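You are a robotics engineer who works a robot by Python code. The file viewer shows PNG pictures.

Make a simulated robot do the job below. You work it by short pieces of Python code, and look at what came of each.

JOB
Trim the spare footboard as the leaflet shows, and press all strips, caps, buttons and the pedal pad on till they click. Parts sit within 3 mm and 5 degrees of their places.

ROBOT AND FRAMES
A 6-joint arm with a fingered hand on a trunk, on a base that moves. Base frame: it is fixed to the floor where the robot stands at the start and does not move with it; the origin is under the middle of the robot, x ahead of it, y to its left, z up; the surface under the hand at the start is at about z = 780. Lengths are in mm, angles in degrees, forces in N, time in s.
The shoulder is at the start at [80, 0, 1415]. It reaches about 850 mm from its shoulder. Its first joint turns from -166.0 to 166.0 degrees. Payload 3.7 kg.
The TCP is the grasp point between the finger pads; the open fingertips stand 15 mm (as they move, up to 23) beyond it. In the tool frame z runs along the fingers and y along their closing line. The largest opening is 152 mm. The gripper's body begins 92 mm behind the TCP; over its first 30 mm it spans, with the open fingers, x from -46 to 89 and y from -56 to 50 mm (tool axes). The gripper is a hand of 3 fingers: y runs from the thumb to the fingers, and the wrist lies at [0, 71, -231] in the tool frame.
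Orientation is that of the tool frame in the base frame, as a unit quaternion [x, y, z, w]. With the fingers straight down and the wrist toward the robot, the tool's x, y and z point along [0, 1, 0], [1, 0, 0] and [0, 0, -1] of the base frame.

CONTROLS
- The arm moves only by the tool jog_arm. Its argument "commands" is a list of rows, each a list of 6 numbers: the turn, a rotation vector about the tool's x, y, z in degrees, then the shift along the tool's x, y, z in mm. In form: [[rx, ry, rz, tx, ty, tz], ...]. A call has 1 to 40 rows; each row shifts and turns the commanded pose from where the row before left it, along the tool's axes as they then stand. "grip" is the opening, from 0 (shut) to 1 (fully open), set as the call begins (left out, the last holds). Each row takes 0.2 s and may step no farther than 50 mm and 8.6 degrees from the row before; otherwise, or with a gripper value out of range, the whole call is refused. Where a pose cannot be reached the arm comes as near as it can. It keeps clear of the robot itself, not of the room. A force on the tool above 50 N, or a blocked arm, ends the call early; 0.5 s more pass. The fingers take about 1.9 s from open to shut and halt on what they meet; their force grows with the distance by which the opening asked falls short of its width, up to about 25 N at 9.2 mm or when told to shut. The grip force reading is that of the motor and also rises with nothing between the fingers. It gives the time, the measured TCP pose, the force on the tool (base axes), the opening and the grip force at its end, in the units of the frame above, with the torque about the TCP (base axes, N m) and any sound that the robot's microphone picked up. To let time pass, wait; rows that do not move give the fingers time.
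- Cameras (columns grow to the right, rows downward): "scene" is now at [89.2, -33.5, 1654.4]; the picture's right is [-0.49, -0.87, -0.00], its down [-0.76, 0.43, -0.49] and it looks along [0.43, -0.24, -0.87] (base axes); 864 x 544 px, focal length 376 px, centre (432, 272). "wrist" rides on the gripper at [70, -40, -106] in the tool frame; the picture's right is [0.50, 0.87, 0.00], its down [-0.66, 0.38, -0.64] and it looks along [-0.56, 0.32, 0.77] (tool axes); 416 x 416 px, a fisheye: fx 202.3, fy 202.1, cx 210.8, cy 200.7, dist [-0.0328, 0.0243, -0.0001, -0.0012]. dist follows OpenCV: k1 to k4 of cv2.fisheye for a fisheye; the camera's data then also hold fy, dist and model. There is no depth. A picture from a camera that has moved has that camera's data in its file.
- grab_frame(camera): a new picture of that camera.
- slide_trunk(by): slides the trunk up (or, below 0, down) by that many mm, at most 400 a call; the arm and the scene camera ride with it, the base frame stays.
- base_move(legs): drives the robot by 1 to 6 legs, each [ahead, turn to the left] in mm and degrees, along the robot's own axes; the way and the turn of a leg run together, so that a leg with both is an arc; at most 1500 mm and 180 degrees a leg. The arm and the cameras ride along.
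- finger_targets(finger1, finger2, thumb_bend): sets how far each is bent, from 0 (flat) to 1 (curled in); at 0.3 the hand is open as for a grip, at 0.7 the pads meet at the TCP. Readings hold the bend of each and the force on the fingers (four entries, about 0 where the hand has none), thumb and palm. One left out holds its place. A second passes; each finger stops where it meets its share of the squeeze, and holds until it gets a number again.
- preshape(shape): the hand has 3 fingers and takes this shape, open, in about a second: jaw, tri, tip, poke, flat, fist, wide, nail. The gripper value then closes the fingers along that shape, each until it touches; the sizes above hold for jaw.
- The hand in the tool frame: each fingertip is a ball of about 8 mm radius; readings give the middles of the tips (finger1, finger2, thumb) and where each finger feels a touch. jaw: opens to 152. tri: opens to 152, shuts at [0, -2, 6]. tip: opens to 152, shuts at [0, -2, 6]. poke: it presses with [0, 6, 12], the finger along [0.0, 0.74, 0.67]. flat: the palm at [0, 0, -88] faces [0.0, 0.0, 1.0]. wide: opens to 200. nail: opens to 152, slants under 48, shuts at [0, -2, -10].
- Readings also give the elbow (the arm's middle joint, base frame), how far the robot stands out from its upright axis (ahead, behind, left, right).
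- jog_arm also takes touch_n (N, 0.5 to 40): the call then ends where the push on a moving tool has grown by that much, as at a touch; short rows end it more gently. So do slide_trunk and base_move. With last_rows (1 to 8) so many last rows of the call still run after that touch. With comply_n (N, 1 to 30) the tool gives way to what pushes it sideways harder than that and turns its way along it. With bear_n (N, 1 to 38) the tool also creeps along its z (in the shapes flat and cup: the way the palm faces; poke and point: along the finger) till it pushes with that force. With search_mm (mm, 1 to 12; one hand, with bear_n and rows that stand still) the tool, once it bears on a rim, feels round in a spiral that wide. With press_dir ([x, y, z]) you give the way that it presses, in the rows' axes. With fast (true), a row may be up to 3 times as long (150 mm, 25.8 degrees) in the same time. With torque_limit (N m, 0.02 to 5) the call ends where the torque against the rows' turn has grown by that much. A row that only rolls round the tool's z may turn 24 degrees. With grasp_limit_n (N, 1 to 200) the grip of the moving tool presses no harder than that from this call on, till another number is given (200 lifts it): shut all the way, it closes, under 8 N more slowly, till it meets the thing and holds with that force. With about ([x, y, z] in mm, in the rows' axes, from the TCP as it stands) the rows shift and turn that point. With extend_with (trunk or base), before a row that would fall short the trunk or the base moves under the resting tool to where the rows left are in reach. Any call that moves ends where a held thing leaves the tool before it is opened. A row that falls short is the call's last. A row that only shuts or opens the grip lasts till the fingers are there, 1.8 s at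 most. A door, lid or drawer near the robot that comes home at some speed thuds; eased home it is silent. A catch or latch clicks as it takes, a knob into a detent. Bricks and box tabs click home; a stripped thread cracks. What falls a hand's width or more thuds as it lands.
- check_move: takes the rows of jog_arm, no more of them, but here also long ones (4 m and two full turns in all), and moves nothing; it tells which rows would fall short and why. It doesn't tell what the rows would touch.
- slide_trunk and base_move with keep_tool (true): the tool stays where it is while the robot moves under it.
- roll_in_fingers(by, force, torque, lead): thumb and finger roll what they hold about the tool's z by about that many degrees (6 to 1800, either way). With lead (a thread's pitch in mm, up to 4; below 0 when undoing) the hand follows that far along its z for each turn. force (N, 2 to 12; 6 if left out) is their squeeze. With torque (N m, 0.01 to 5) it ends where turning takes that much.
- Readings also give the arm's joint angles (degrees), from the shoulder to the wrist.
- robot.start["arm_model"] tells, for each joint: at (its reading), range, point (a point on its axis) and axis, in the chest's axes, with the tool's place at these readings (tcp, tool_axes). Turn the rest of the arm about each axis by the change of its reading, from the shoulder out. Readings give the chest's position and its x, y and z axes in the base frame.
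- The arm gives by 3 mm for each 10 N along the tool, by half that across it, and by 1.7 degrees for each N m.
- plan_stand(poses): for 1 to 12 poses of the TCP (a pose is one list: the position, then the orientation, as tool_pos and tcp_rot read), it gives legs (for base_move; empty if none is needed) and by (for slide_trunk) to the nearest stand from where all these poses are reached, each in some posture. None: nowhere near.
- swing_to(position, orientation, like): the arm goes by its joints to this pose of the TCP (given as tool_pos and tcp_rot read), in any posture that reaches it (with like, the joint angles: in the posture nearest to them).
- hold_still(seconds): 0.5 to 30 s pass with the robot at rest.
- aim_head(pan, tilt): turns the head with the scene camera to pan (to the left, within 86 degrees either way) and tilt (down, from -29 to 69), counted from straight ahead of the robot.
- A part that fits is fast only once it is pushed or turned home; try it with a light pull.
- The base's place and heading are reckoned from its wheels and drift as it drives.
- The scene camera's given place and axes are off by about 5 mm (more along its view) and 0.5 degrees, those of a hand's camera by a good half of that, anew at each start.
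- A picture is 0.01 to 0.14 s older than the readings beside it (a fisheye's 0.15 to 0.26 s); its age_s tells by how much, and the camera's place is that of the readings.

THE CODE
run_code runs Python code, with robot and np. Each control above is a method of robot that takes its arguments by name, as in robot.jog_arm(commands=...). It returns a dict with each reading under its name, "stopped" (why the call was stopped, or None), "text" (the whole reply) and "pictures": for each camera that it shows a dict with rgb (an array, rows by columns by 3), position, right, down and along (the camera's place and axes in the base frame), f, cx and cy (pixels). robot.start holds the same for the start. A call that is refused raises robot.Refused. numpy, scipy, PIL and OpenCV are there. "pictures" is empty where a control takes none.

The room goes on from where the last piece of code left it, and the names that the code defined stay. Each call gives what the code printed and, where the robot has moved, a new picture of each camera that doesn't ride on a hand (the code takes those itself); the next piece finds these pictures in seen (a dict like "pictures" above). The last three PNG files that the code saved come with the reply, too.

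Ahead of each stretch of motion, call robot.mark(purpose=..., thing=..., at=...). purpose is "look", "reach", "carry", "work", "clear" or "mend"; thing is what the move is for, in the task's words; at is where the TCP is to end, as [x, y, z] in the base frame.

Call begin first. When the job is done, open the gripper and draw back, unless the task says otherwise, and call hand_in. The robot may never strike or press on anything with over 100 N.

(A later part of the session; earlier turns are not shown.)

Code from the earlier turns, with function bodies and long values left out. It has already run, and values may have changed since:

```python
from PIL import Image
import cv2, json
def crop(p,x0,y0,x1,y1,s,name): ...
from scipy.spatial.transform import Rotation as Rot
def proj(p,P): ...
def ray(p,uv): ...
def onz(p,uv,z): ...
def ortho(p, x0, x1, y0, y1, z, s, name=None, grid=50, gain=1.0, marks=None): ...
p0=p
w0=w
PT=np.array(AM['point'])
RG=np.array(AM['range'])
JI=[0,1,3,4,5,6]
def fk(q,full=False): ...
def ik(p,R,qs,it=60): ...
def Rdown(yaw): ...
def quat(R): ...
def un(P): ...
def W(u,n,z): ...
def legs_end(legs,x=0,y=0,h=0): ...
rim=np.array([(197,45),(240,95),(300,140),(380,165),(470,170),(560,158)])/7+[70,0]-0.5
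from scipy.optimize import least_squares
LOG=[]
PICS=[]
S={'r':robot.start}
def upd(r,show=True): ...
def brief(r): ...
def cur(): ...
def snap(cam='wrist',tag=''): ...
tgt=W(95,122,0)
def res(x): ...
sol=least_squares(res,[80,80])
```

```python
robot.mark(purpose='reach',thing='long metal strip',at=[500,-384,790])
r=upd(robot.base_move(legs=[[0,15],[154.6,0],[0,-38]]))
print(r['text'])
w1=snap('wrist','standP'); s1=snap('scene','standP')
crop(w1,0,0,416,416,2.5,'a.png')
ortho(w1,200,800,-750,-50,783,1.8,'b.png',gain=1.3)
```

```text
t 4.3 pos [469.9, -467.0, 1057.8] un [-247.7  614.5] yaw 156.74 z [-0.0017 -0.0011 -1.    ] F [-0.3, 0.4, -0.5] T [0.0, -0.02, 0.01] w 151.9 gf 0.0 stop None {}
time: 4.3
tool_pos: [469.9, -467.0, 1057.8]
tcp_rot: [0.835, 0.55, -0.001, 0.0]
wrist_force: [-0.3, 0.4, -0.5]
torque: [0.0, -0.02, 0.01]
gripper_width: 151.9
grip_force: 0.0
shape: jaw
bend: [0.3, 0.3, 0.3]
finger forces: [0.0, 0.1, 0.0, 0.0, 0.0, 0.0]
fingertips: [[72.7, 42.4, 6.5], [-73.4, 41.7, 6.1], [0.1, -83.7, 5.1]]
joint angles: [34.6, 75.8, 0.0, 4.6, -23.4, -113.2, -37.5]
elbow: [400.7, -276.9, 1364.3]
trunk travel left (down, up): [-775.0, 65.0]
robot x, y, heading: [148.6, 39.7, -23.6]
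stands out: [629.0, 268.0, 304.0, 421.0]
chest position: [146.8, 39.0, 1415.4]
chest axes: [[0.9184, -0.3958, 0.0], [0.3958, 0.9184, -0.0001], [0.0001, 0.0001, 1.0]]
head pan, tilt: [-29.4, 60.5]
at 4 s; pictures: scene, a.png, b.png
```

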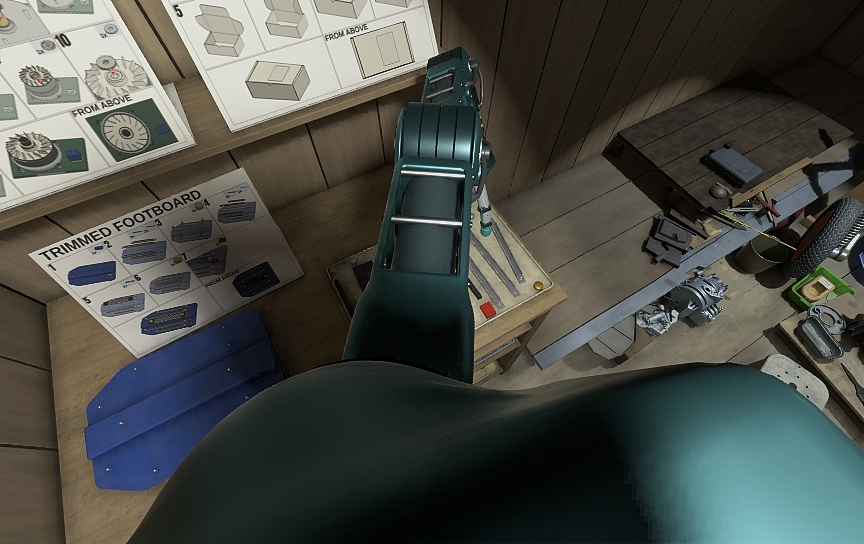

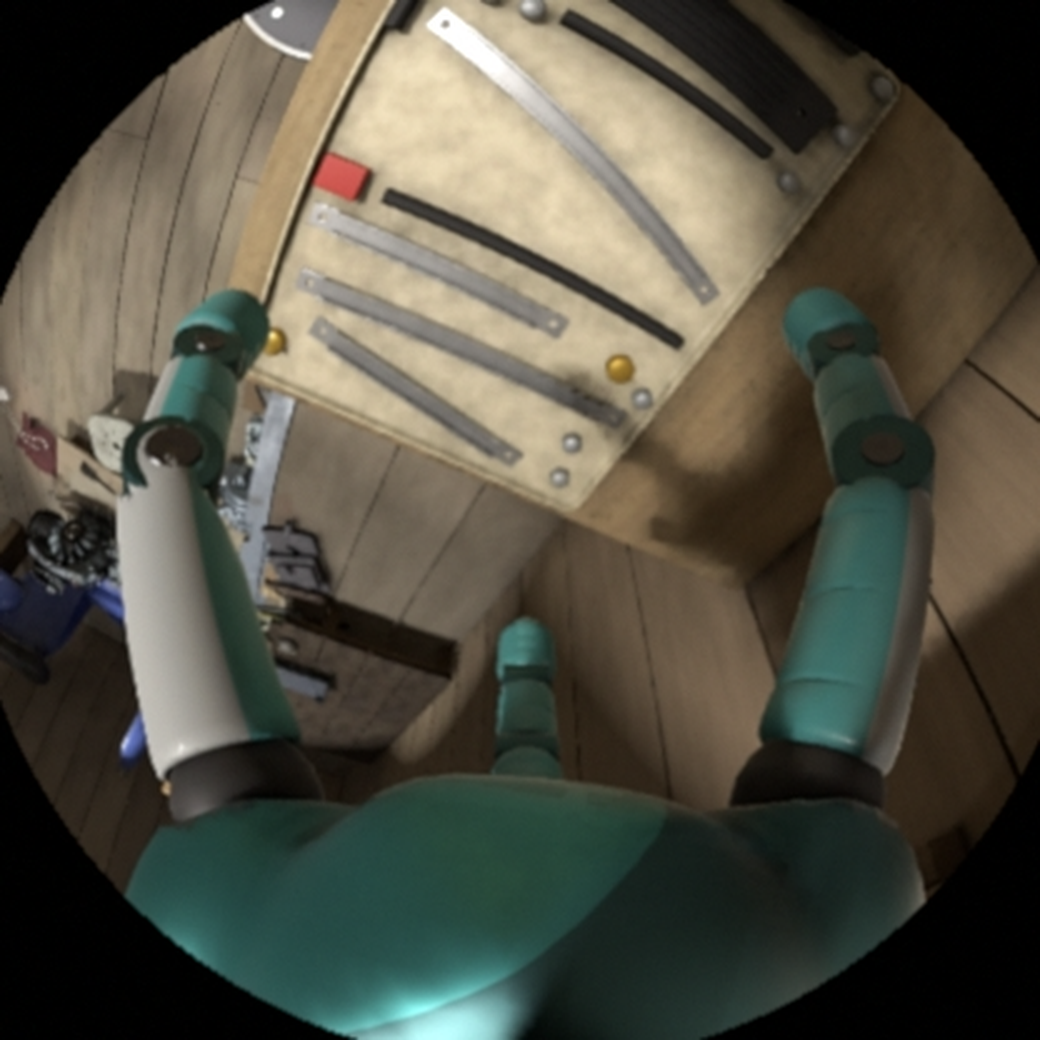

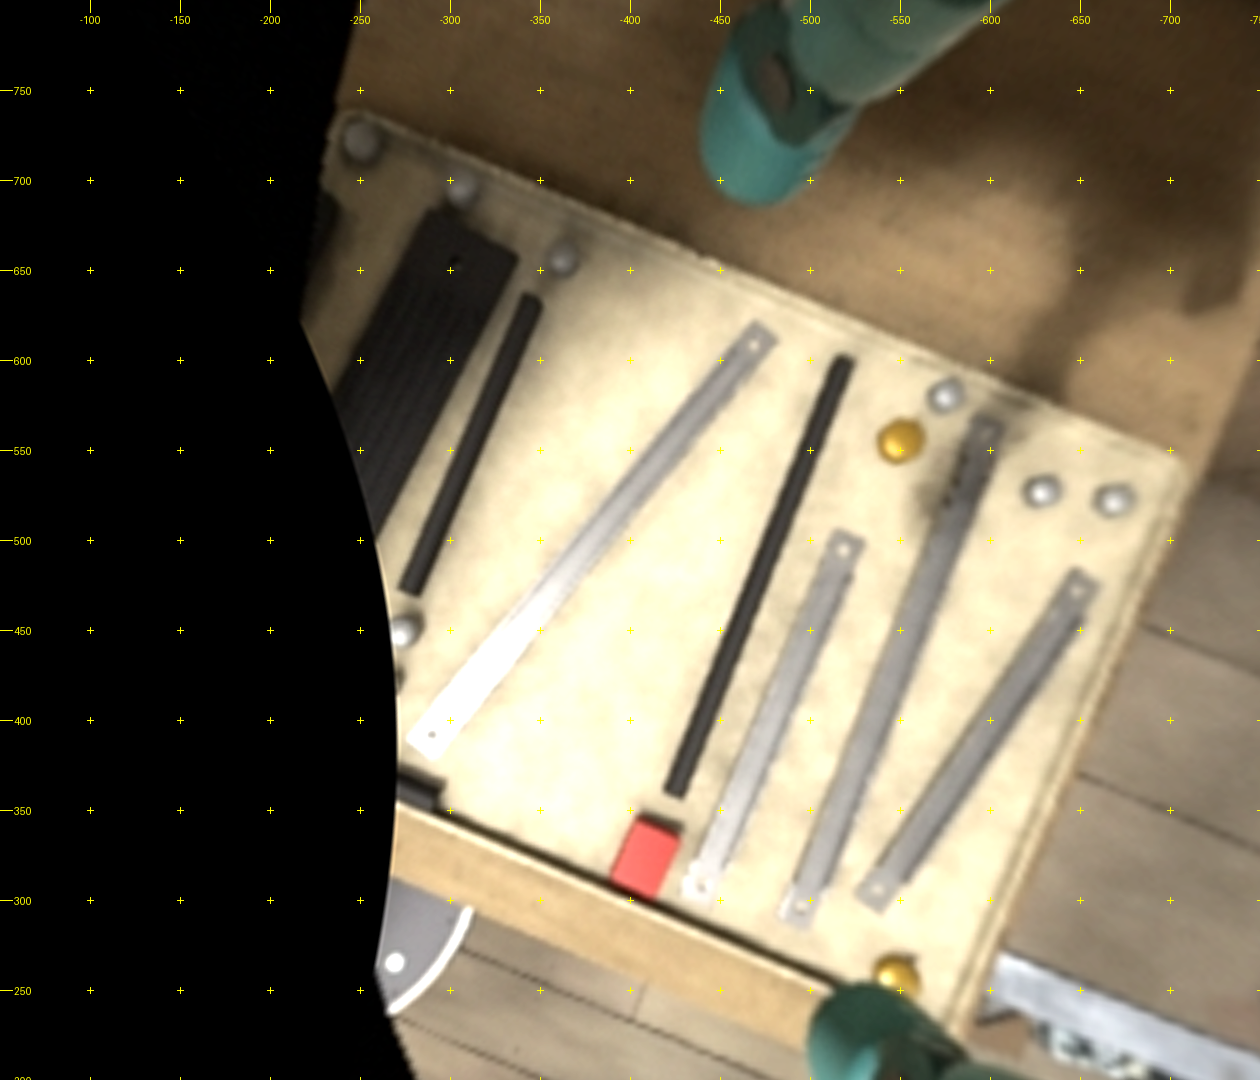

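```python
def chest(dz=0):
    r=S['r']; c=np.array(r['chest position'],float)+[0,0,dz]; A=np.array(r['chest axes']).T
    U_,S_,V_=np.linalg.svd(A); return c,U_@V_
def ikw(p,R,qs=None,dz=0,ch=None):
    c,A=ch if ch is not None else chest(dz)
    if qs is None: qs=S['r']['joint angles']
    q,e=ik(A.T@(np.asarray(p,float)-c),A.T@R,qs)
    pp,RR,pts,axs=fk(q,True)
    return q,e,pts@A.T+c
def path_ik(poses,qs=None,dz=0,ch=None):
    out=[]; q=qs
    for p,R in poses:
        q,e,pts=ikw(p,R,q,dz,ch); out.append((q,e,pts))
    return out
def lin(pa,Ra,pb,Rb,n=20,yawdir=None):
    rv=Rot.from_matrix(Rb@Ra.T).as_rotvec()
    return [(pa+(pb-pa)*t,Rot.from_rotvec(rv*t).as_matrix()@Ra) for t in np.linspace(0,1,n+1)[1:]]
pc,Rc=cur()
o=path_ik(lin(pc,Rc,np.array([500,-380,1100.]),Rdown(-129)))
print([ (x[0].round().tolist(),round(x[1],1)) for x in o[::4]],o[-1][0].round())
qA=o[-1][0]
for dz in (-200,-250,-300,-340):
    print('dz',dz)
    for name,P,yaw in [('L1',(500,-380),-129),('L2',(430,-547),-111),('S1',(402,-480),-113),('S2',(390,-593),-123),('nearin',W(477,562,0)[:2],-23),('farin',W(477,701,0)[:2],-23),('farout',W(436,750,0)[:2],-23),('nearout',W(436,512,0)[:2],-23)]:
        s=''
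        for z in (790,880):
            oo=path_ik(lin(np.array([500,-380,1100.+dz]),Rdown(-129),np.array([P[0],P[1],z]),Rdown(yaw),12),qA,dz)
            q,e,pts=oo[-1]
            s+=' | %s e%.1f elbow %s z%d'%(q[JI].round().astype(int).tolist(),e,un(pts[2]).round().astype(int).tolist(),pts[2][2])
        print(name,s)
```

```text
[([32.0, 81.0, 0.0, 33.0, -164.0, -102.0, 166.0], np.float64(674.7)), ([28.0, 68.0, 0.0, 33.0, -129.0, -109.0, 162.0], np.float64(555.3)), ([36.0, 74.0, 0.0, 21.0, -39.0, -104.0, 172.0], np.float64(411.9)), ([32.0, 79.0, 0.0, 10.0, -40.0, -95.0, 172.0], np.float64(391.8)), ([28.0, 56.0, 0.0, 65.0, -44.0, -112.0, 172.0], np.float64(294.4))] [  26.   50.    0.   79.  -44. -113.  172.]
dz -200
L1  | [26, 48, 58, -40, -96, 172] e308.6 elbow [-30, 450] z1014 | [26, 49, 77, -43, -111, 172] e259.1 elbow [-30, 451] z1015
L2  | [41, 67, 17, -33, -58, 172] e247.1 elbow [-122, 447] z1112 | [41, 61, 48, -28, -80, 172] e201.3 elbow [-117, 435] z1079
S1  | [41, 40, 71, -29, -83, 172] e204.4 elbow [-71, 387] z978 | [41, 45, 82, -29, -97, 172] e174.7 elbow [-82, 399] z997
S2  | [43, 65, 28, -36, -64, 172] e314.5 elbow [-132, 434] z1103 | [45, 69, 33, -32, -75, 172] e272.5 elbow [-143, 433] z1126
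nearin  | [-53, 44, 64, -31, -83, 172] e221.2 elbow [300, 360] z994 | [-53, 47, 77, -31, -96, 172] e189.0 elbow [309, 368] z1009
farin  | [-44, 69, 16, -34, -54, 172] e231.2 elbow [322, 438] z1124 | [-43, 77, 12, -29, -60, 172] e211.6 elbow [321, 453] z1172
farout  | [-38, 66, 25, -28, -51, 172] e262.5 elbow [291, 459] z1110 | [-36, 71, 25, -25, -62, 172] e175.7 elbow [289, 471] z1137
nearout  | [-54, 31, 88, -31, -93, 172] e204.0 elbow [261, 322] z942 | [-54, 37, 99, -33, -106, 172] e170.8 elbow [281, 337] z963
dz -250
L1  | [26, 47, 70, -41, -105, 172] e279.4 elbow [-29, 447] z960 | [25, 52, 81, -46, -115, 172] e236.8 elbow [-32, 462] z982
L2  | [41, 62, 38, -29, -72, 172] e219.0 elbow [-117, 437] z1033 | [41, 63, 54, -28, -87, 172] e186.3 elbow [-121, 439] z1041
S1  | [41, 42, 78, -29, -91, 172] e187.1 elbow [-76, 392] z936 | [41, 49, 86, -30, -103, 172] e160.3 elbow [-92, 410] z966
S2  | [43, 69, 31, -36, -70, 172] e301.5 elbow [-137, 438] z1073 | [45, 81, 14, -34, -71, 172] e239.9 elbow [-154, 438] z1146
nearin  | [-53, 45, 73, -31, -91, 172] e202.3 elbow [303, 363] z949 | [-53, 51, 81, -31, -103, 172] e174.0 elbow [319, 376] z977
farin  | [-43, 63, 35, -27, -66, 172] e233.8 elbow [309, 437] z1042 | [-42, 78, 21, -27, -69, 172] e200.1 elbow [320, 454] z1126
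farout  | [-37, 66, 31, -25, -62, 172] e222.8 elbow [289, 460] z1058 | [-36, 83, 8, -26, -59, 172] e183.6 elbow [293, 478] z1159
nearout  | [-54, 34, 95, -32, -101, 172] e185.4 elbow [270, 329] z902 | [-54, 42, 102, -35, -113, 172] e152.7 elbow [297, 349] z933
dz -300
L1  | [26, 49, 78, -43, -112, 172] e254.2 elbow [-30, 452] z918 | [24, 57, 82, -52, -115, 172] e220.1 elbow [-34, 478] z959
L2  | [41, 61, 49, -28, -82, 172] e197.9 elbow [-117, 436] z981 | [41, 67, 56, -28, -93, 172] e174.8 elbow [-126, 444] z1013
S1  | [41, 45, 83, -29, -98, 172] e171.7 elbow [-84, 401] z900 | [41, 54, 87, -31, -109, 172] e146.9 elbow [-103, 422] z941
S2  | [46, 71, 30, -31, -75, 172] e270.5 elbow [-147, 432] z1035 | [46, 91, 2, -33, -69, 172] e239.0 elbow [-154, 436] z1155
nearin  | [-53, 48, 78, -31, -98, 172] e185.9 elbow [311, 370] z912 | [-53, 56, 83, -32, -108, 172] e160.2 elbow [331, 385] z951
farin  | [-42, 75, 18, -28, -64, 172] e206.2 elbow [319, 452] z1061 | [-42, 85, 15, -27, -70, 172] e202.1 elbow [322, 455] z1118
farout  | [-37, 68, 34, -23, -68, 172] e200.5 elbow [287, 466] z1019 | [-36, 81, 24, -23, -71, 172] e165.7 elbow [293, 478] z1094
nearout  | [-54, 38, 99, -33, -108, 172] e167.2 elbow [284, 339] z867 | [-55, 48, 103, -38, -115, 172] e137.1 elbow [317, 359] z910
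dz -340
L1  | [25, 52, 81, -46, -115, 172] e236.8 elbow [-32, 462] z892 | [23, 62, 81, -55, -115, 172] e208.9 elbow [-35, 490] z944
L2  | [41, 63, 54, -28, -87, 172] e186.3 elbow [-121, 439] z951 | [41, 71, 56, -28, -96, 172] e167.7 elbow [-130, 449] z995
S1  | [41, 49, 86, -30, -103, 172] e160.3 elbow [-92, 410] z876 | [41, 58, 87, -32, -113, 172] e137.1 elbow [-111, 432] z924
S2  | [45, 81, 14, -34, -71, 172] e239.9 elbow [-154, 438] z1056 | [46, 86, 21, -31, -81, 172] e216.6 elbow [-156, 437] z1087
nearin  | [-53, 51, 81, -31, -103, 172] e174.0 elbow [319, 376] z887 | [-53, 60, 83, -33, -112, 172] e150.3 elbow [340, 392] z935
farin  | [-42, 78, 21, -27, -69, 172] e200.1 elbow [320, 454] z1036 | [-42, 88, 15, -27, -73, 172] e195.2 elbow [321, 455] z1100
farout  | [-36, 83, 8, -26, -59, 172] e183.6 elbow [293, 478] z1069 | [-36, 91, 8, -24, -66, 172] e173.0 elbow [291, 476] z1118
nearout  | [-54, 42, 102, -35, -113, 172] e152.7 elbow [297, 349] z843 | [-56, 53, 102, -42, -115, 172] e129.2 elbow [334, 367] z897
at 4 s; pictures: none, as the robot has not moved
```

```python
c,A=chest(); q=np.array(S['r']['joint angles'])
pp,RR=fk(q); print(A@pp+c,(A@RR).round(3),pc,Rc.round(3))
print(ikw(pc,Rc)[:2])
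L=lin(pc,Rc,np.array([500,-380,1100.]),Rdown(-129))
print(L[0], ikw(*L[0])[:2])
print(Rdown(-129), np.linalg.det(Rdown(-129)))
for it in (1,2,3,5,10):
    print(ik(A.T@(L[0][0]-c),A.T@L[0][1],q,it))
```

```text
[ 469.64395083 -465.84790982 1057.00591289] [[ 0.396  0.918 -0.   ]
 [ 0.918 -0.396 -0.001]
 [-0.001  0.    -1.   ]] [ 469.9 -467.  1057.8] [[ 0.395  0.919 -0.002]
 [ 0.919 -0.395 -0.001]
 [-0.002 -0.001 -1.   ]]
(array([  34.59556647,   74.75558568,    0.        ,    7.20600987,
        -23.80206952, -114.61890029,  -38.24513336]), np.float64(0.04088914658064244))
(array([ 471.405, -462.65 , 1059.91 ]), array([[ 0.33450992,  0.94239093, -0.00156316],
       [ 0.94239093, -0.33451175, -0.00110386],
       [-0.00156316, -0.00110386, -0.99999817]])) (array([  32.30256441,   80.68973607,    0.        ,   33.19164681,
       -164.        , -101.92787303,  165.91619216]), np.float64(674.6854690550551))
[[-0.77714596  0.62932039  0.        ]
 [ 0.62932039  0.77714596  0.        ]
 [ 0.          0.         -1.        ]] 0.9999999999999999
(array([  33.88491134,   80.41559529,    0.        ,    2.        ,
        -24.24327161, -106.97498884,  -38.12205779]), np.float64(14.022813723699485))
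(array([  33.88618942,   80.99213496,    0.        ,    2.        ,
        -24.29466093, -106.68994618,  -37.90885673]), np.float64(55.8397416469118))
(array([  33.88783005,   81.35068934,    0.        ,    2.        ,
        -24.24739112, -106.38448721,  -37.75701643]), np.float64(63.62996084418708))
(array([  33.8881065 ,   81.81349903,    0.        ,    2.        ,
        -24.19765605, -106.00408376,  -37.57894459]), np.float64(72.9056231411483))
(array([  33.88810783,   82.45515052,    0.        ,    2.        ,
        -24.13018688, -105.47275509,  -37.33020264]), np.float64(84.0259675627206))
at 4 s; pictures: none, as the robot has not moved
```

```python
def ik(p,R,qs=None):
    wr=p+R@np.array([0,70.7,-230.6]); d=wr-PT[1]
    h=np.degrees(np.arctan2(d[1],d[0])); yaw=np.degrees(np.arctan2(-R[1,1],-R[0,1])); rel=(yaw-h+180)%360-180
    seed=np.array([-h,60,0,60,0,-80,-150 if rel<=0 else 150.])
    if qs is not None: seed=np.array(qs,float)
    lo=RG[JI,0].copy(); hi=RG[JI,1].copy(); lo[2]=13
    def f(x):
        q=np.zeros(7); q[JI]=x; pp,RR=fk(q)
        return np.r_[p-pp,200*Rot.from_matrix(R@RR.T).as_rotvec()]
    s=least_squares(f,np.clip(seed[JI],lo+.1,hi-.1),bounds=(lo,hi),max_nfev=60)
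    q=np.zeros(7); q[JI]=s.x; return q,np.linalg.norm(s.fun)
def ikw(p,R,qs=None,dz=0,ch=None):
    c,A=ch if ch is not None else chest(dz)
    q,e=ik(A.T@(np.asarray(p,float)-c),A.T@R,qs)
    pp,RR,pts,axs=fk(q,True)
    return q,e,pts@A.T+c
def rep(P,R,dz=0,ch=None):
    q,e,pts=ikw(np.asarray(P,float),R,None,dz,ch)
    return '%s e%.1f elb %s z%d'%(q[JI].round().astype(int).tolist(),e,un(pts[2]).round().astype(int).tolist(),pts[2][2])
for dz in (-200,-250,-300,-340):
    print('dz',dz)
    for name,P,yaw in [('L1',(500,-380),-129),('L2',(430,-547),-111),('S1',(402,-480),-113),('S2',(390,-593),-123),('nearin',W(477,562,0)[:2],-23),('farin',W(477,701,0)[:2],-23),('farout',W(436,750,0)[:2],-23),('nearout',W(436,512,0)[:2],-23)]:
        print(name,' | '.join(rep([P[0],P[1],z],Rdown(yaw),dz) for z in (785,880)))
```

```text
dz -200
L1 [22, 32, 81, -41, -104, -110] e0.0 elb [11, 394] z944 | [22, 38, 91, -45, -115, -122] e2.0 elb [-1, 421] z970
L2 [41, 48, 50, -30, -71, -130] e0.0 elb [-91, 409] z1014 | [41, 52, 63, -28, -86, -139] e0.0 elb [-99, 417] z1032
S1 [40, 33, 79, -29, -84, -135] e0.0 elb [-48, 364] z948 | [40, 40, 89, -30, -99, -143] e0.0 elb [-67, 385] z975
S2 [46, 65, 13, -38, -58, -111] e4.3 elb [-141, 425] z1102 | [46, 62, 42, -32, -79, -127] e0.0 elb [-136, 420] z1084
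nearin [-53, 35, 75, -31, -85, -131] e0.0 elb [272, 336] z956 | [-53, 41, 85, -31, -98, -140] e0.0 elb [293, 352] z982
farin [-42, 65, 13, -33, -51, -123] e2.5 elb [308, 442] z1102 | [-42, 61, 44, -27, -74, -138] e0.0 elb [302, 435] z1079
farout [-36, 65, 13, -31, -46, -129] e10.9 elb [281, 464] z1102 | [-36, 66, 32, -24, -66, -141] e0.0 elb [282, 465] z1107
nearout [-55, 25, 94, -32, -93, -134] e0.0 elb [235, 300] z919 | [-55, 33, 104, -33, -107, -143] e0.0 elb [267, 322] z946
dz -250
L1 [22, 35, 87, -43, -110, -116] e0.0 elb [5, 407] z905 | [22, 42, 94, -48, -115, -128] e23.8 elb [-3, 435] z934
L2 [41, 49, 58, -28, -79, -135] e0.0 elb [-94, 411] z970 | [41, 56, 66, -28, -92, -142] e0.0 elb [-107, 426] z1001
S1 [40, 36, 85, -29, -92, -139] e0.0 elb [-57, 374] z910 | [40, 45, 91, -30, -105, -147] e0.0 elb [-80, 400] z946
S2 [46, 61, 32, -33, -71, -121] e0.0 elb [-135, 420] z1032 | [46, 64, 47, -31, -86, -131] e0.0 elb [-140, 424] z1049
nearin [-53, 38, 82, -31, -92, -136] e0.0 elb [282, 343] z917 | [-53, 46, 88, -32, -105, -144] e0.0 elb [308, 363] z953
farin [-42, 60, 35, -28, -66, -133] e0.0 elb [301, 434] z1025 | [-42, 64, 48, -26, -81, -141] e0.0 elb [307, 440] z1045
farout [-36, 70, 13, -28, -52, -133] e0.9 elb [286, 470] z1080 | [-36, 68, 39, -23, -74, -144] e0.0 elb [284, 467] z1068
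nearout [-55, 28, 100, -32, -101, -139] e0.0 elb [250, 311] z881 | [-55, 38, 106, -35, -114, -148] e0.0 elb [288, 337] z918
dz -300
L1 [22, 39, 91, -45, -115, -123] e4.3 elb [-1, 422] z871 | [20, 46, 95, -53, -115, -134] e42.4 elb [-3, 452] z902
L2 [41, 52, 63, -28, -86, -139] e0.0 elb [-100, 418] z933 | [41, 60, 67, -28, -97, -145] e0.0 elb [-115, 435] z977
S1 [40, 40, 89, -30, -99, -143] e0.0 elb [-69, 387] z877 | [40, 50, 92, -31, -111, -150] e0.0 elb [-93, 416] z923
S2 [46, 62, 42, -32, -80, -127] e0.0 elb [-136, 420] z985 | [46, 69, 48, -31, -91, -134] e0.0 elb [-146, 429] z1023
nearin [-53, 42, 86, -31, -99, -140] e0.0 elb [295, 353] z884 | [-53, 52, 89, -33, -110, -147] e0.0 elb [323, 375] z930
farin [-42, 61, 44, -26, -75, -138] e0.0 elb [303, 435] z980 | [-42, 68, 50, -25, -86, -144] e0.0 elb [312, 446] z1019
farout [-36, 66, 33, -24, -67, -141] e0.0 elb [282, 465] z1007 | [-36, 72, 41, -22, -79, -147] e0.0 elb [288, 472] z1041
nearout [-55, 33, 104, -34, -108, -144] e0.0 elb [269, 324] z848 | [-56, 43, 107, -39, -115, -153] e19.3 elb [306, 343] z888
dz -340
L1 [22, 41, 93, -48, -115, -127] e21.8 elb [-3, 433] z842 | [19, 50, 96, -58, -115, -139] e54.6 elb [-2, 467] z881
L2 [41, 55, 66, -28, -91, -142] e0.0 elb [-106, 425] z909 | [41, 65, 67, -28, -101, -147] e0.0 elb [-122, 443] z962
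S1 [40, 44, 91, -30, -104, -147] e0.0 elb [-79, 399] z854 | [40, 55, 92, -32, -115, -153] e0.0 elb [-104, 427] z909
S2 [46, 64, 46, -31, -85, -130] e0.0 elb [-140, 424] z957 | [46, 73, 48, -31, -94, -136] e0.0 elb [-150, 433] z1008
nearin [-53, 46, 88, -32, -104, -143] e0.0 elb [306, 362] z861 | [-53, 56, 89, -34, -114, -150] e0.0 elb [335, 383] z916
farin [-42, 63, 48, -26, -80, -141] e0.0 elb [306, 439] z953 | [-42, 72, 49, -25, -90, -145] e0.0 elb [316, 450] z1003
farout [-36, 67, 39, -23, -73, -144] e0.0 elb [284, 467] z976 | [-36, 76, 40, -22, -83, -148] e0.0 elb [290, 476] z1026
nearout [-55, 38, 106, -35, -113, -148] e0.0 elb [286, 335] z826 | [-58, 47, 107, -43, -115, -157] e35.5 elb [322, 346] z866
at 4 s; pictures: none, as the robot has not moved
```

```python
def rows_from(poses,start=None):
    p,R=start if start is not None else cur()
    rows=[]
    for p2,R2 in poses:
        t=R.T@(np.asarray(p2,float)-p); rv=np.degrees(Rot.from_matrix(R.T@R2).as_rotvec())
        rows.append([float(v) for v in np.r_[rv,t]]); p,R=np.asarray(p2,float),R2
    return rows
def plan(wps,start=None,step=42,rstep=7.8,rad=40,ease=True):
    # wps: list of (p,R); corners rounded; smooth start and stop
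    p,R=start if start is not None else cur()
    Ps=[p]+[np.asarray(a,float) for a,b in wps]; Rs=[R]+[b for a,b in wps]
    X=[]; 
    rv=[np.zeros(3)]
    for i in range(1,len(Ps)):
        v=Rot.from_matrix(Rs[i]@Rs[0].T).as_rotvec()
        if np.linalg.norm(v-rv[-1])>np.pi and np.linalg.norm(v)>0: v=v-2*np.pi*v/np.linalg.norm(v)
        rv.append(v)
    K=np.array([np.r_[a,np.degrees(b)*step/rstep] for a,b in zip(Ps,rv)])
    def dist(a,b): d=b-a; return np.maximum(np.linalg.norm(d[...,:3],axis=-1),np.linalg.norm(d[...,3:],axis=-1))
    pts=[K[0]]
    for i in range(1,len(K)-1):
        d0=dist(K[i-1],K[i]); d1=dist(K[i],K[i+1])
        a=K[i]+(K[i-1]-K[i])*min(0.5,rad/max(d0,1e-6)); b=K[i]+(K[i+1]-K[i])*min(0.5,rad/max(d1,1e-6))
        for t in np.linspace(0,1,12): pts.append((1-t)**2*a+2*t*(1-t)*K[i]+t*t*b)
    pts.append(K[-1]); pts=np.array(pts)
    s=np.r_[0,np.cumsum(dist(pts[:-1],pts[1:])+1e-9)]; L=s[-1]
    n=max(1,int(np.ceil(L/step)))
    while True:
        wts=np.ones(n)
        if ease and n>=3: wts[0]=0.5; wts[-1]=0.35
        if ease and n>=5: wts[1]=0.85; wts[-2]=0.7
        if ease and n==2: wts[-1]=0.6
        if L*wts.max()/wts.sum()<=step: break
        n+=1
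    ss=np.cumsum(wts)/wts.sum()*L
    Q=np.stack([np.interp(ss,s,pts[:,j]) for j in range(6)],1)
    return [(x[:3],Rot.from_rotvec(np.radians(x[3:]*rstep/step)).as_matrix()@Rs[0]) for x in Q]
def chk(poses,dz=0):
    out=[]
    for p,R in poses:
        q,e,pts=ikw(p,R,None,dz); out.append((e,q[5],q[6],q[3],pts[2][2],un(pts[2])[1]))
    o=np.array(out); print('max err %.1f J6min %.0f J7 %.0f..%.0f J4min %.0f elbow zmin %.0f (n %.0f)'%(o[:,0].max(),o[:,1].min(),o[:,2].min(),o[:,2].max(),o[:,3].min(),o[:,4].min(),o[o[:,4].argmin(),5])); return o
ps=plan([((500,-380,1070),Rdown(-129))])
rows=rows_from(ps); print(np.round(rows,1))
print(robot.check_move(commands=rows)['text'])
print(chk(ps).round())
```

```text
[[-0.   0.  -3.6  4.4 -0.3 -0.6]
 [-0.   0.  -6.1  7.5 -0.1 -1. ]
 [-0.   0.  -7.1  8.8  0.8 -1.2]
 [-0.   0.  -7.1  8.6  1.9 -1.2]
 [-0.   0.  -7.1  8.3  3.  -1.2]
 [-0.   0.  -7.1  7.9  4.  -1.2]
 [-0.   0.  -7.1  7.3  5.  -1.2]
 [-0.   0.  -7.1  6.7  5.8 -1.2]
 [-0.   0.  -7.1  5.9  6.6 -1.2]
 [-0.   0.  -7.1  5.   7.3 -1.2]
 [-0.   0.  -5.   2.9  5.5 -0.8]
 [-0.   0.  -2.5  1.2  2.9 -0.4]]
would fall short: row 2, 3, 4, 5, 6, 7, 8, 9, 10, 12 (row 2: joint 3 at its end (1 is at the shoulder); short by 7.0 mm and 5.0 degrees; another posture of the arm reaches the last pose; with extend_with the robot looks for a place from which the rows are in reach)
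fingertips at the last pose, as now bent (base frame): [[470.0, -300.0, 1063.0], [583.0, -392.0, 1063.0], [447.0, -444.0, 1063.0]]
max err 35.6 J6min -115 J7 -121..-44 J4min 13 elbow zmin 1167 (n 418)
[[  11. -115.  -44.   13. 1342.  476.]
 [  11. -115.  -49.   13. 1343.  480.]
 [  17. -115.  -54.   14. 1341.  484.]
 [  25. -115.  -62.   18. 1329.  486.]
 [  31. -115.  -71.   25. 1309.  484.]
 [  36. -115.  -83.   41. 1267.  472.]
 [  31. -115.  -96.   66. 1208.  444.]
 [  23. -115. -103.   75. 1191.  434.]
 [  15. -115. -109.   81. 1181.  427.]
 [   6. -115. -115.   86. 1174.  423.]
 [   0. -115. -119.   89. 1170.  420.]
 [   0. -114. -121.   90. 1167.  418.]]
at 4 s; pictures: scene
```

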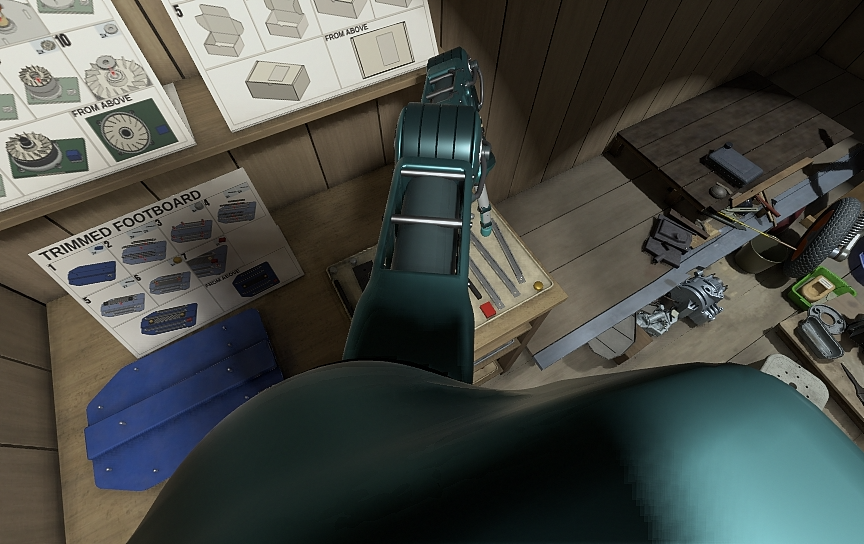

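```python
P=[500,-380,1060]; q,e,pts=ikw(P,Rdown(-129)); print(q,e)
robot.mark(purpose='reach',thing='long metal strip',at=[500,-380,790])
r=upd(robot.swing_to(position=P,orientation=quat(Rdown(-129)),like=q.tolist()))
print(r['joint angles'],r['stands out'],r['chest position'],r['elbow'])
w2=snap('wrist','aboveL1'); 
crop(w2,0,0,416,416,2.5,'a.png')
ortho(w2,200,800,-750,-50,783,1.8,'b.png',gain=1.0)
```

```text
[  22.41457678   36.90010064    0.           89.45606641  -43.97548209
 -113.18266911 -119.54250677] 2.401999596118187e-13
t 7.2 pos [500.3, -378.9, 1059.5] un [-154.7  608.2] yaw -129.15 z [ 0.0018 -0.007  -1.    ] F [0.0, -0.8, 0.2] T [0.01, -0.02, 0.03] w 151.9 gf 0.0 stop None {}
[22.3, 37.0, 0.0, 90.0, -44.4, -113.6, -119.8] [583.0, 268.0, 304.0, 337.0] [146.5, 39.1, 1412.0] [384.4, -161.9, 1159.9]
at 7 s; pictures: scene, a.png, b.png
```

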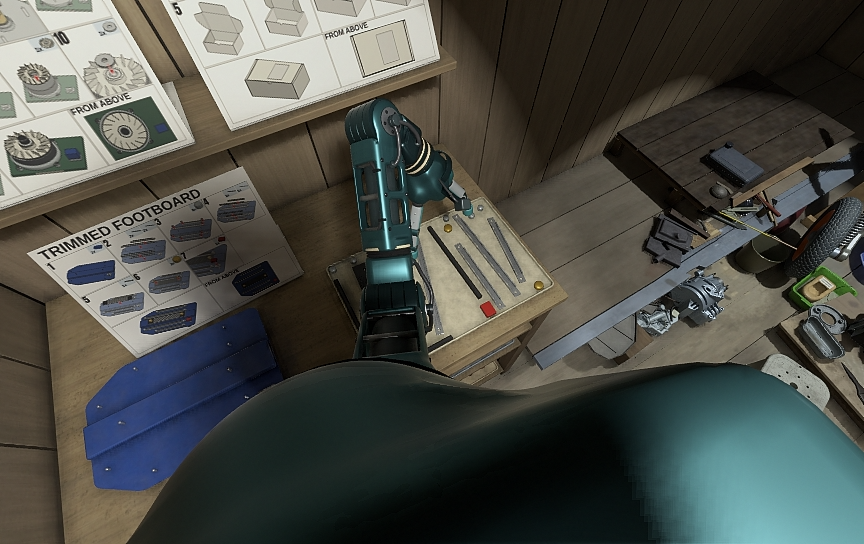

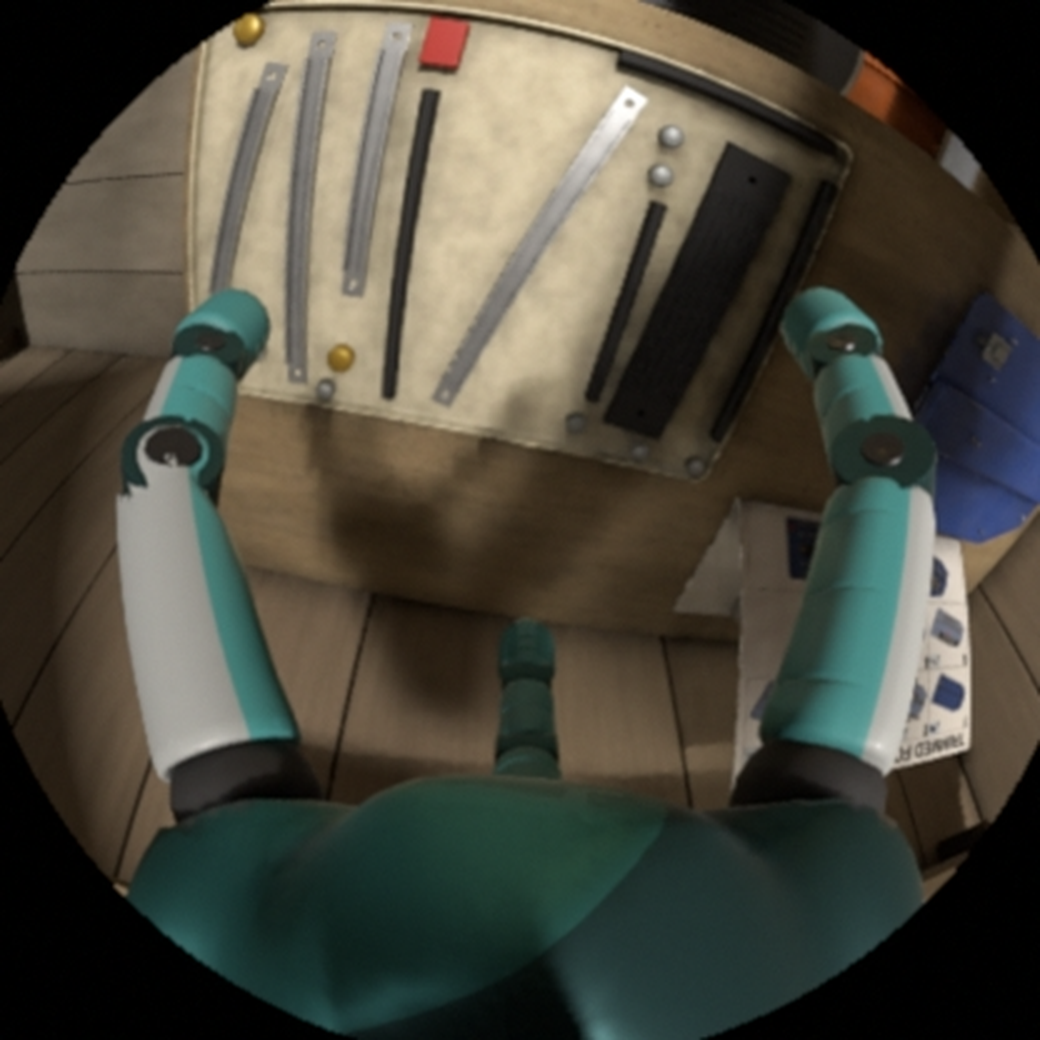

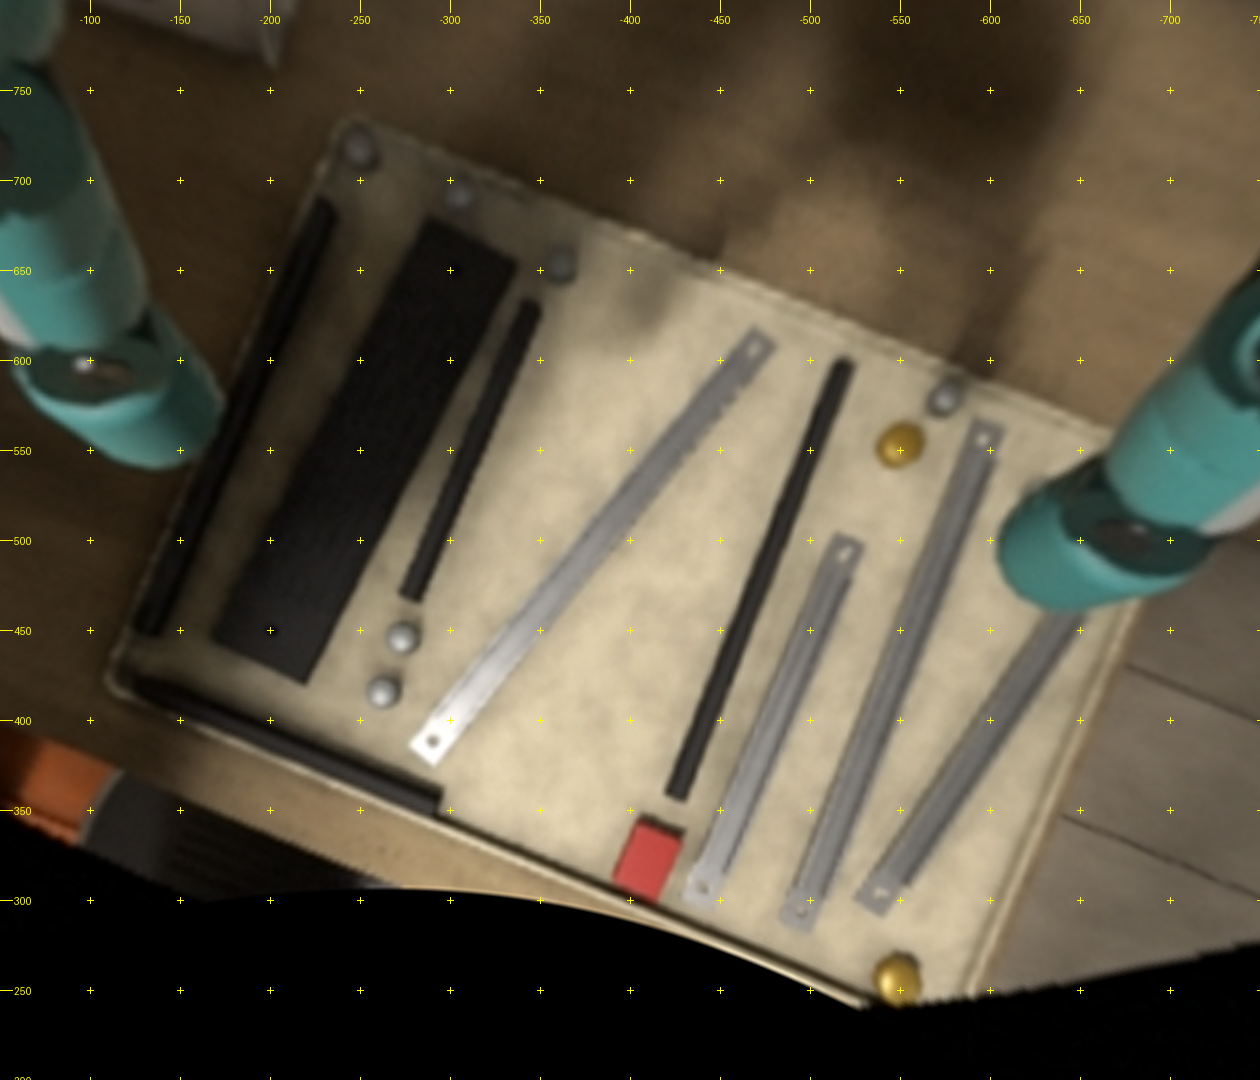

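```python
robot.mark(purpose='reach',thing='long metal strip',at=[499,-380,790])
r=upd(robot.preshape(shape='nail')); print(r['fingertips'],r['bend'])
r=upd(robot.slide_trunk(by=-200))
w3=snap('wrist','aboveL1b')
robot.mark(purpose='look',thing='leaflet',at=r['tool_pos'])
r=upd(robot.aim_head(pan=28,tilt=42))
s2=snap('scene','leaflet')
crop(w3,0,0,416,416,2.5,'a.png')
ortho(w3,330,680,-560,-200,783,3,'b.png',gain=1.0)
```

```text
t 8.1 pos [500.6, -379.3, 1059.5] un [-154.9  608.7] yaw -129.26 z [ 0.0012 -0.0026 -1.    ] F [0.2, -0.3, 0.2] T [0.01, -0.01, 0.0] w 151.9 gf 0.1 stop None {}
[[72.7, 42.4, 6.5], [-73.4, 41.7, 6.1], [0.1, -83.7, 5.1]] [0.3, 0.3, 0.3]
t 11.1 pos [499.2, -379.6, 859.7] un [-155.7  607.5] yaw -129.26 z [ 5.0e-04 -4.4e-03 -1.0e+00] F [0.9, 0.2, -0.2] T [-0.01, -0.01, 0.0] w 151.9 gf 0.0 stop None {}
t 12.8 pos [499.8, -380.3, 860.1] un [-156.2  608.3] yaw -129.26 z [ 0.0012 -0.0026 -1.    ] F [0.3, 0.5, -0.9] T [-0.02, -0.02, 0.01] w 151.9 gf 0.0 stop None {}
at 13 s; pictures: scene, a.png, b.png
```

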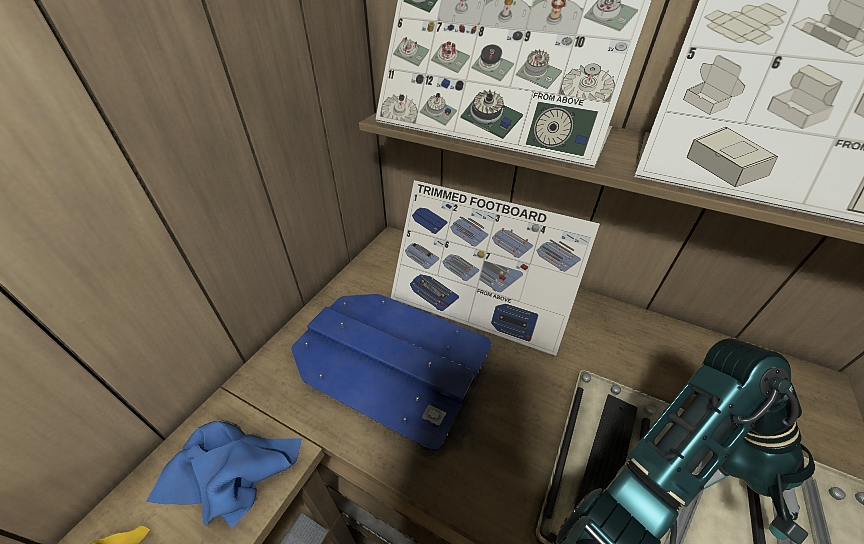

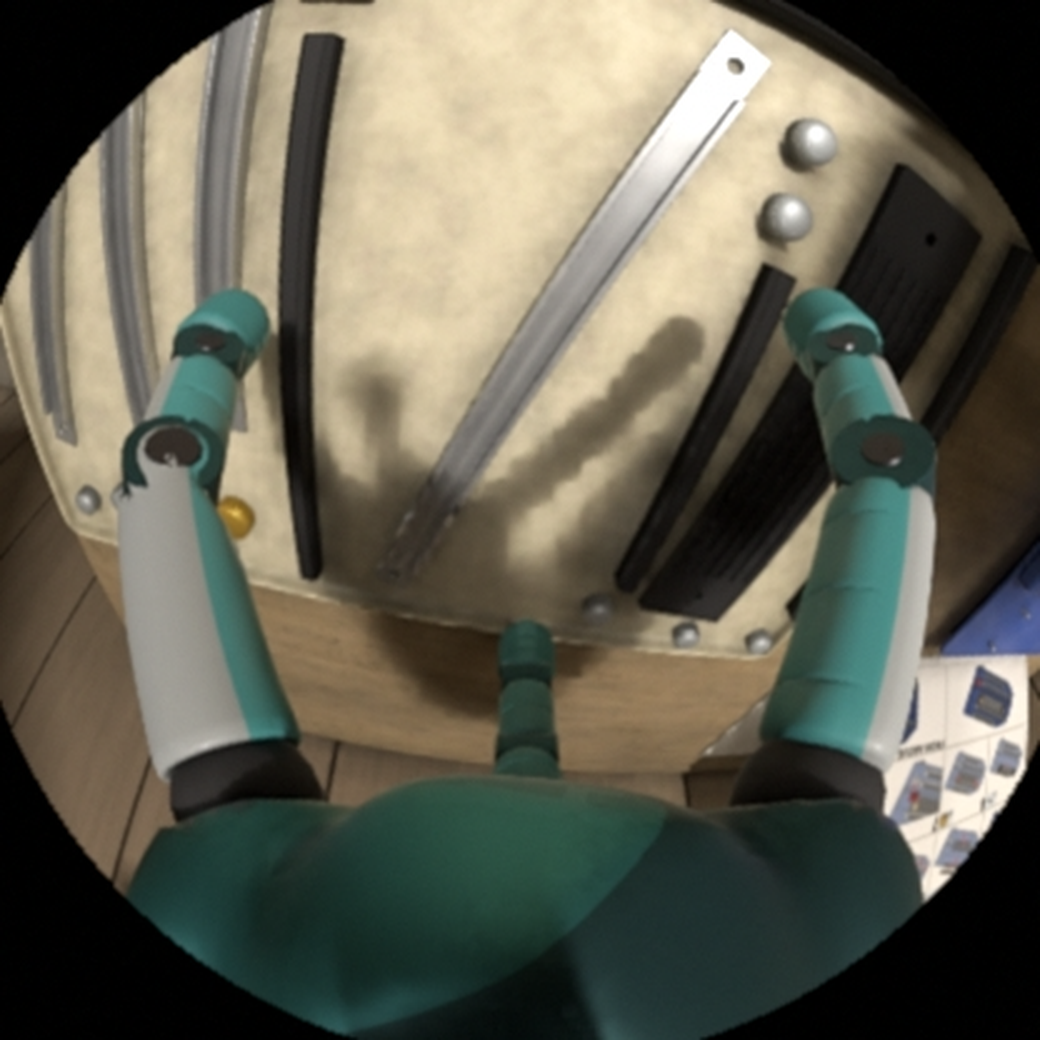

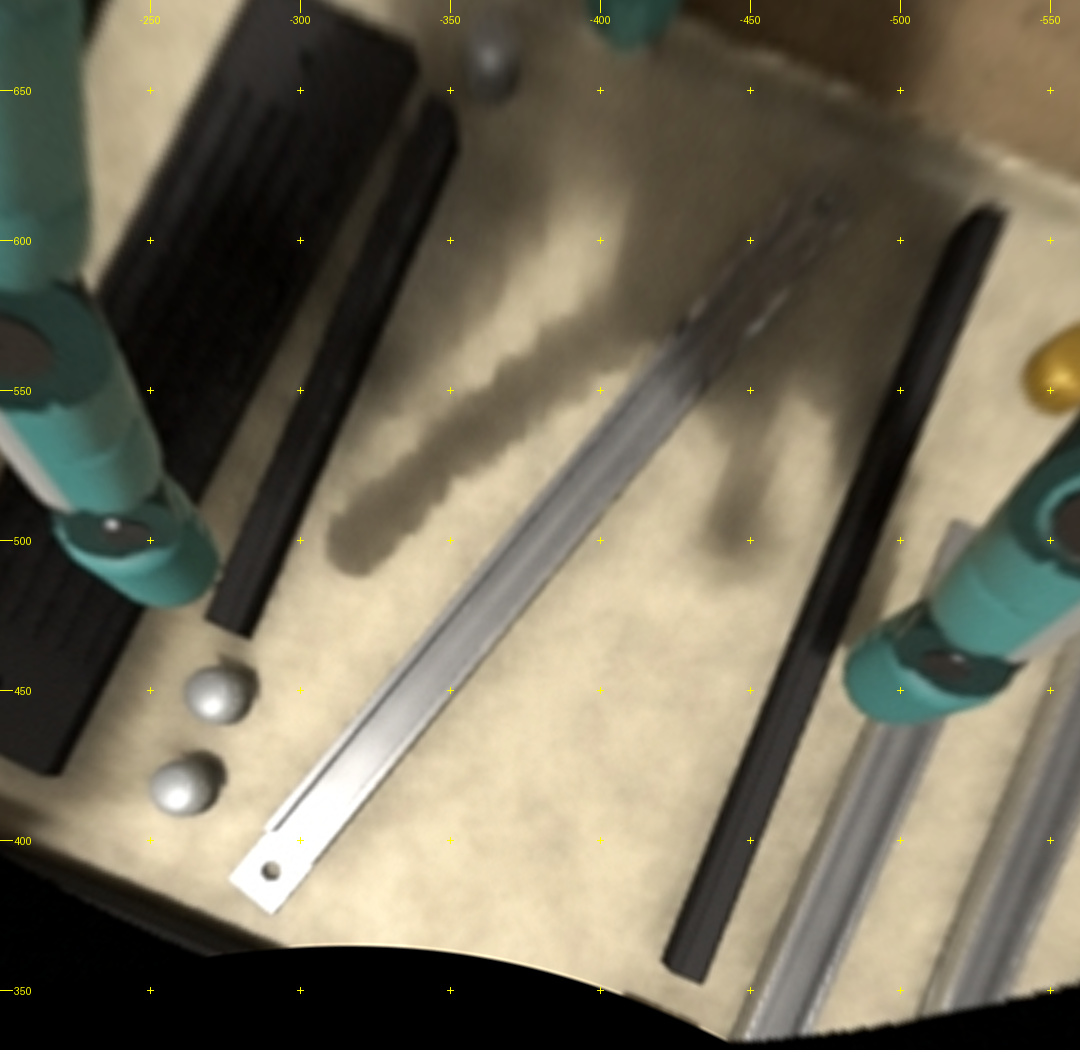

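```python
def avg(cam,n=6,tag=''):
    gs=[robot.grab_frame(camera=cam)['pictures'][cam] for i in range(n)]
    g=dict(gs[-1]); g['rgb']=np.round(np.mean([x['rgb'].astype(float) for x in gs],0)).astype(np.uint8)
    g['allpos']=np.array([x['position'] for x in gs])
    g['tp'],g['tR']=cur(); g['tag']=tag; g['cam']=cam; g['base']=list(S['r']['robot x, y, heading']); g['tips']=S['r']['fingertips']; g['id']=len(PICS)
    PICS.append(g); return g
s2=avg('scene',8,'leaflet'); print(s2['allpos'])
w3=avg('wrist',6,'aboveL1b'); print(w3['allpos'],PICS[-4]['position'])
src=np.float32([[414,181],[599.5,223],[556,354],[391.5,297]])
Hh=cv2.getPerspectiveTransform(src,np.float32([[0,0],[1400,0],[1400,1000],[0,1000]]))
Image.fromarray(cv2.warpPerspective(s2['rgb'],Hh,(1400,1000),flags=cv2.INTER_LANCZOS4)).save('a.png')
ortho(s2,520,960,-100,420,790,2.5,'b.png',gain=1.3)
```

```text
[[ 260.3   34.1 1482.2]
 [ 260.3   34.1 1482.2]
 [ 260.3   34.1 1482.2]
 [ 260.3   34.1 1482.2]
 [ 260.3   34.1 1482.2]
 [ 260.3   34.1 1482.2]
 [ 260.3   34.1 1482.2]
 [ 260.3   34.1 1482.2]]
[[ 419.3 -368.1  966. ]
 [ 419.3 -368.1  966. ]
 [ 419.3 -368.1  966. ]
 [ 419.3 -368.1  966. ]
 [ 419.3 -368.1  966. ]
 [ 419.3 -368.1  966. ]] [ 419.  -366.2  967.2]
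at 13 s; pictures: a.png, b.png
```

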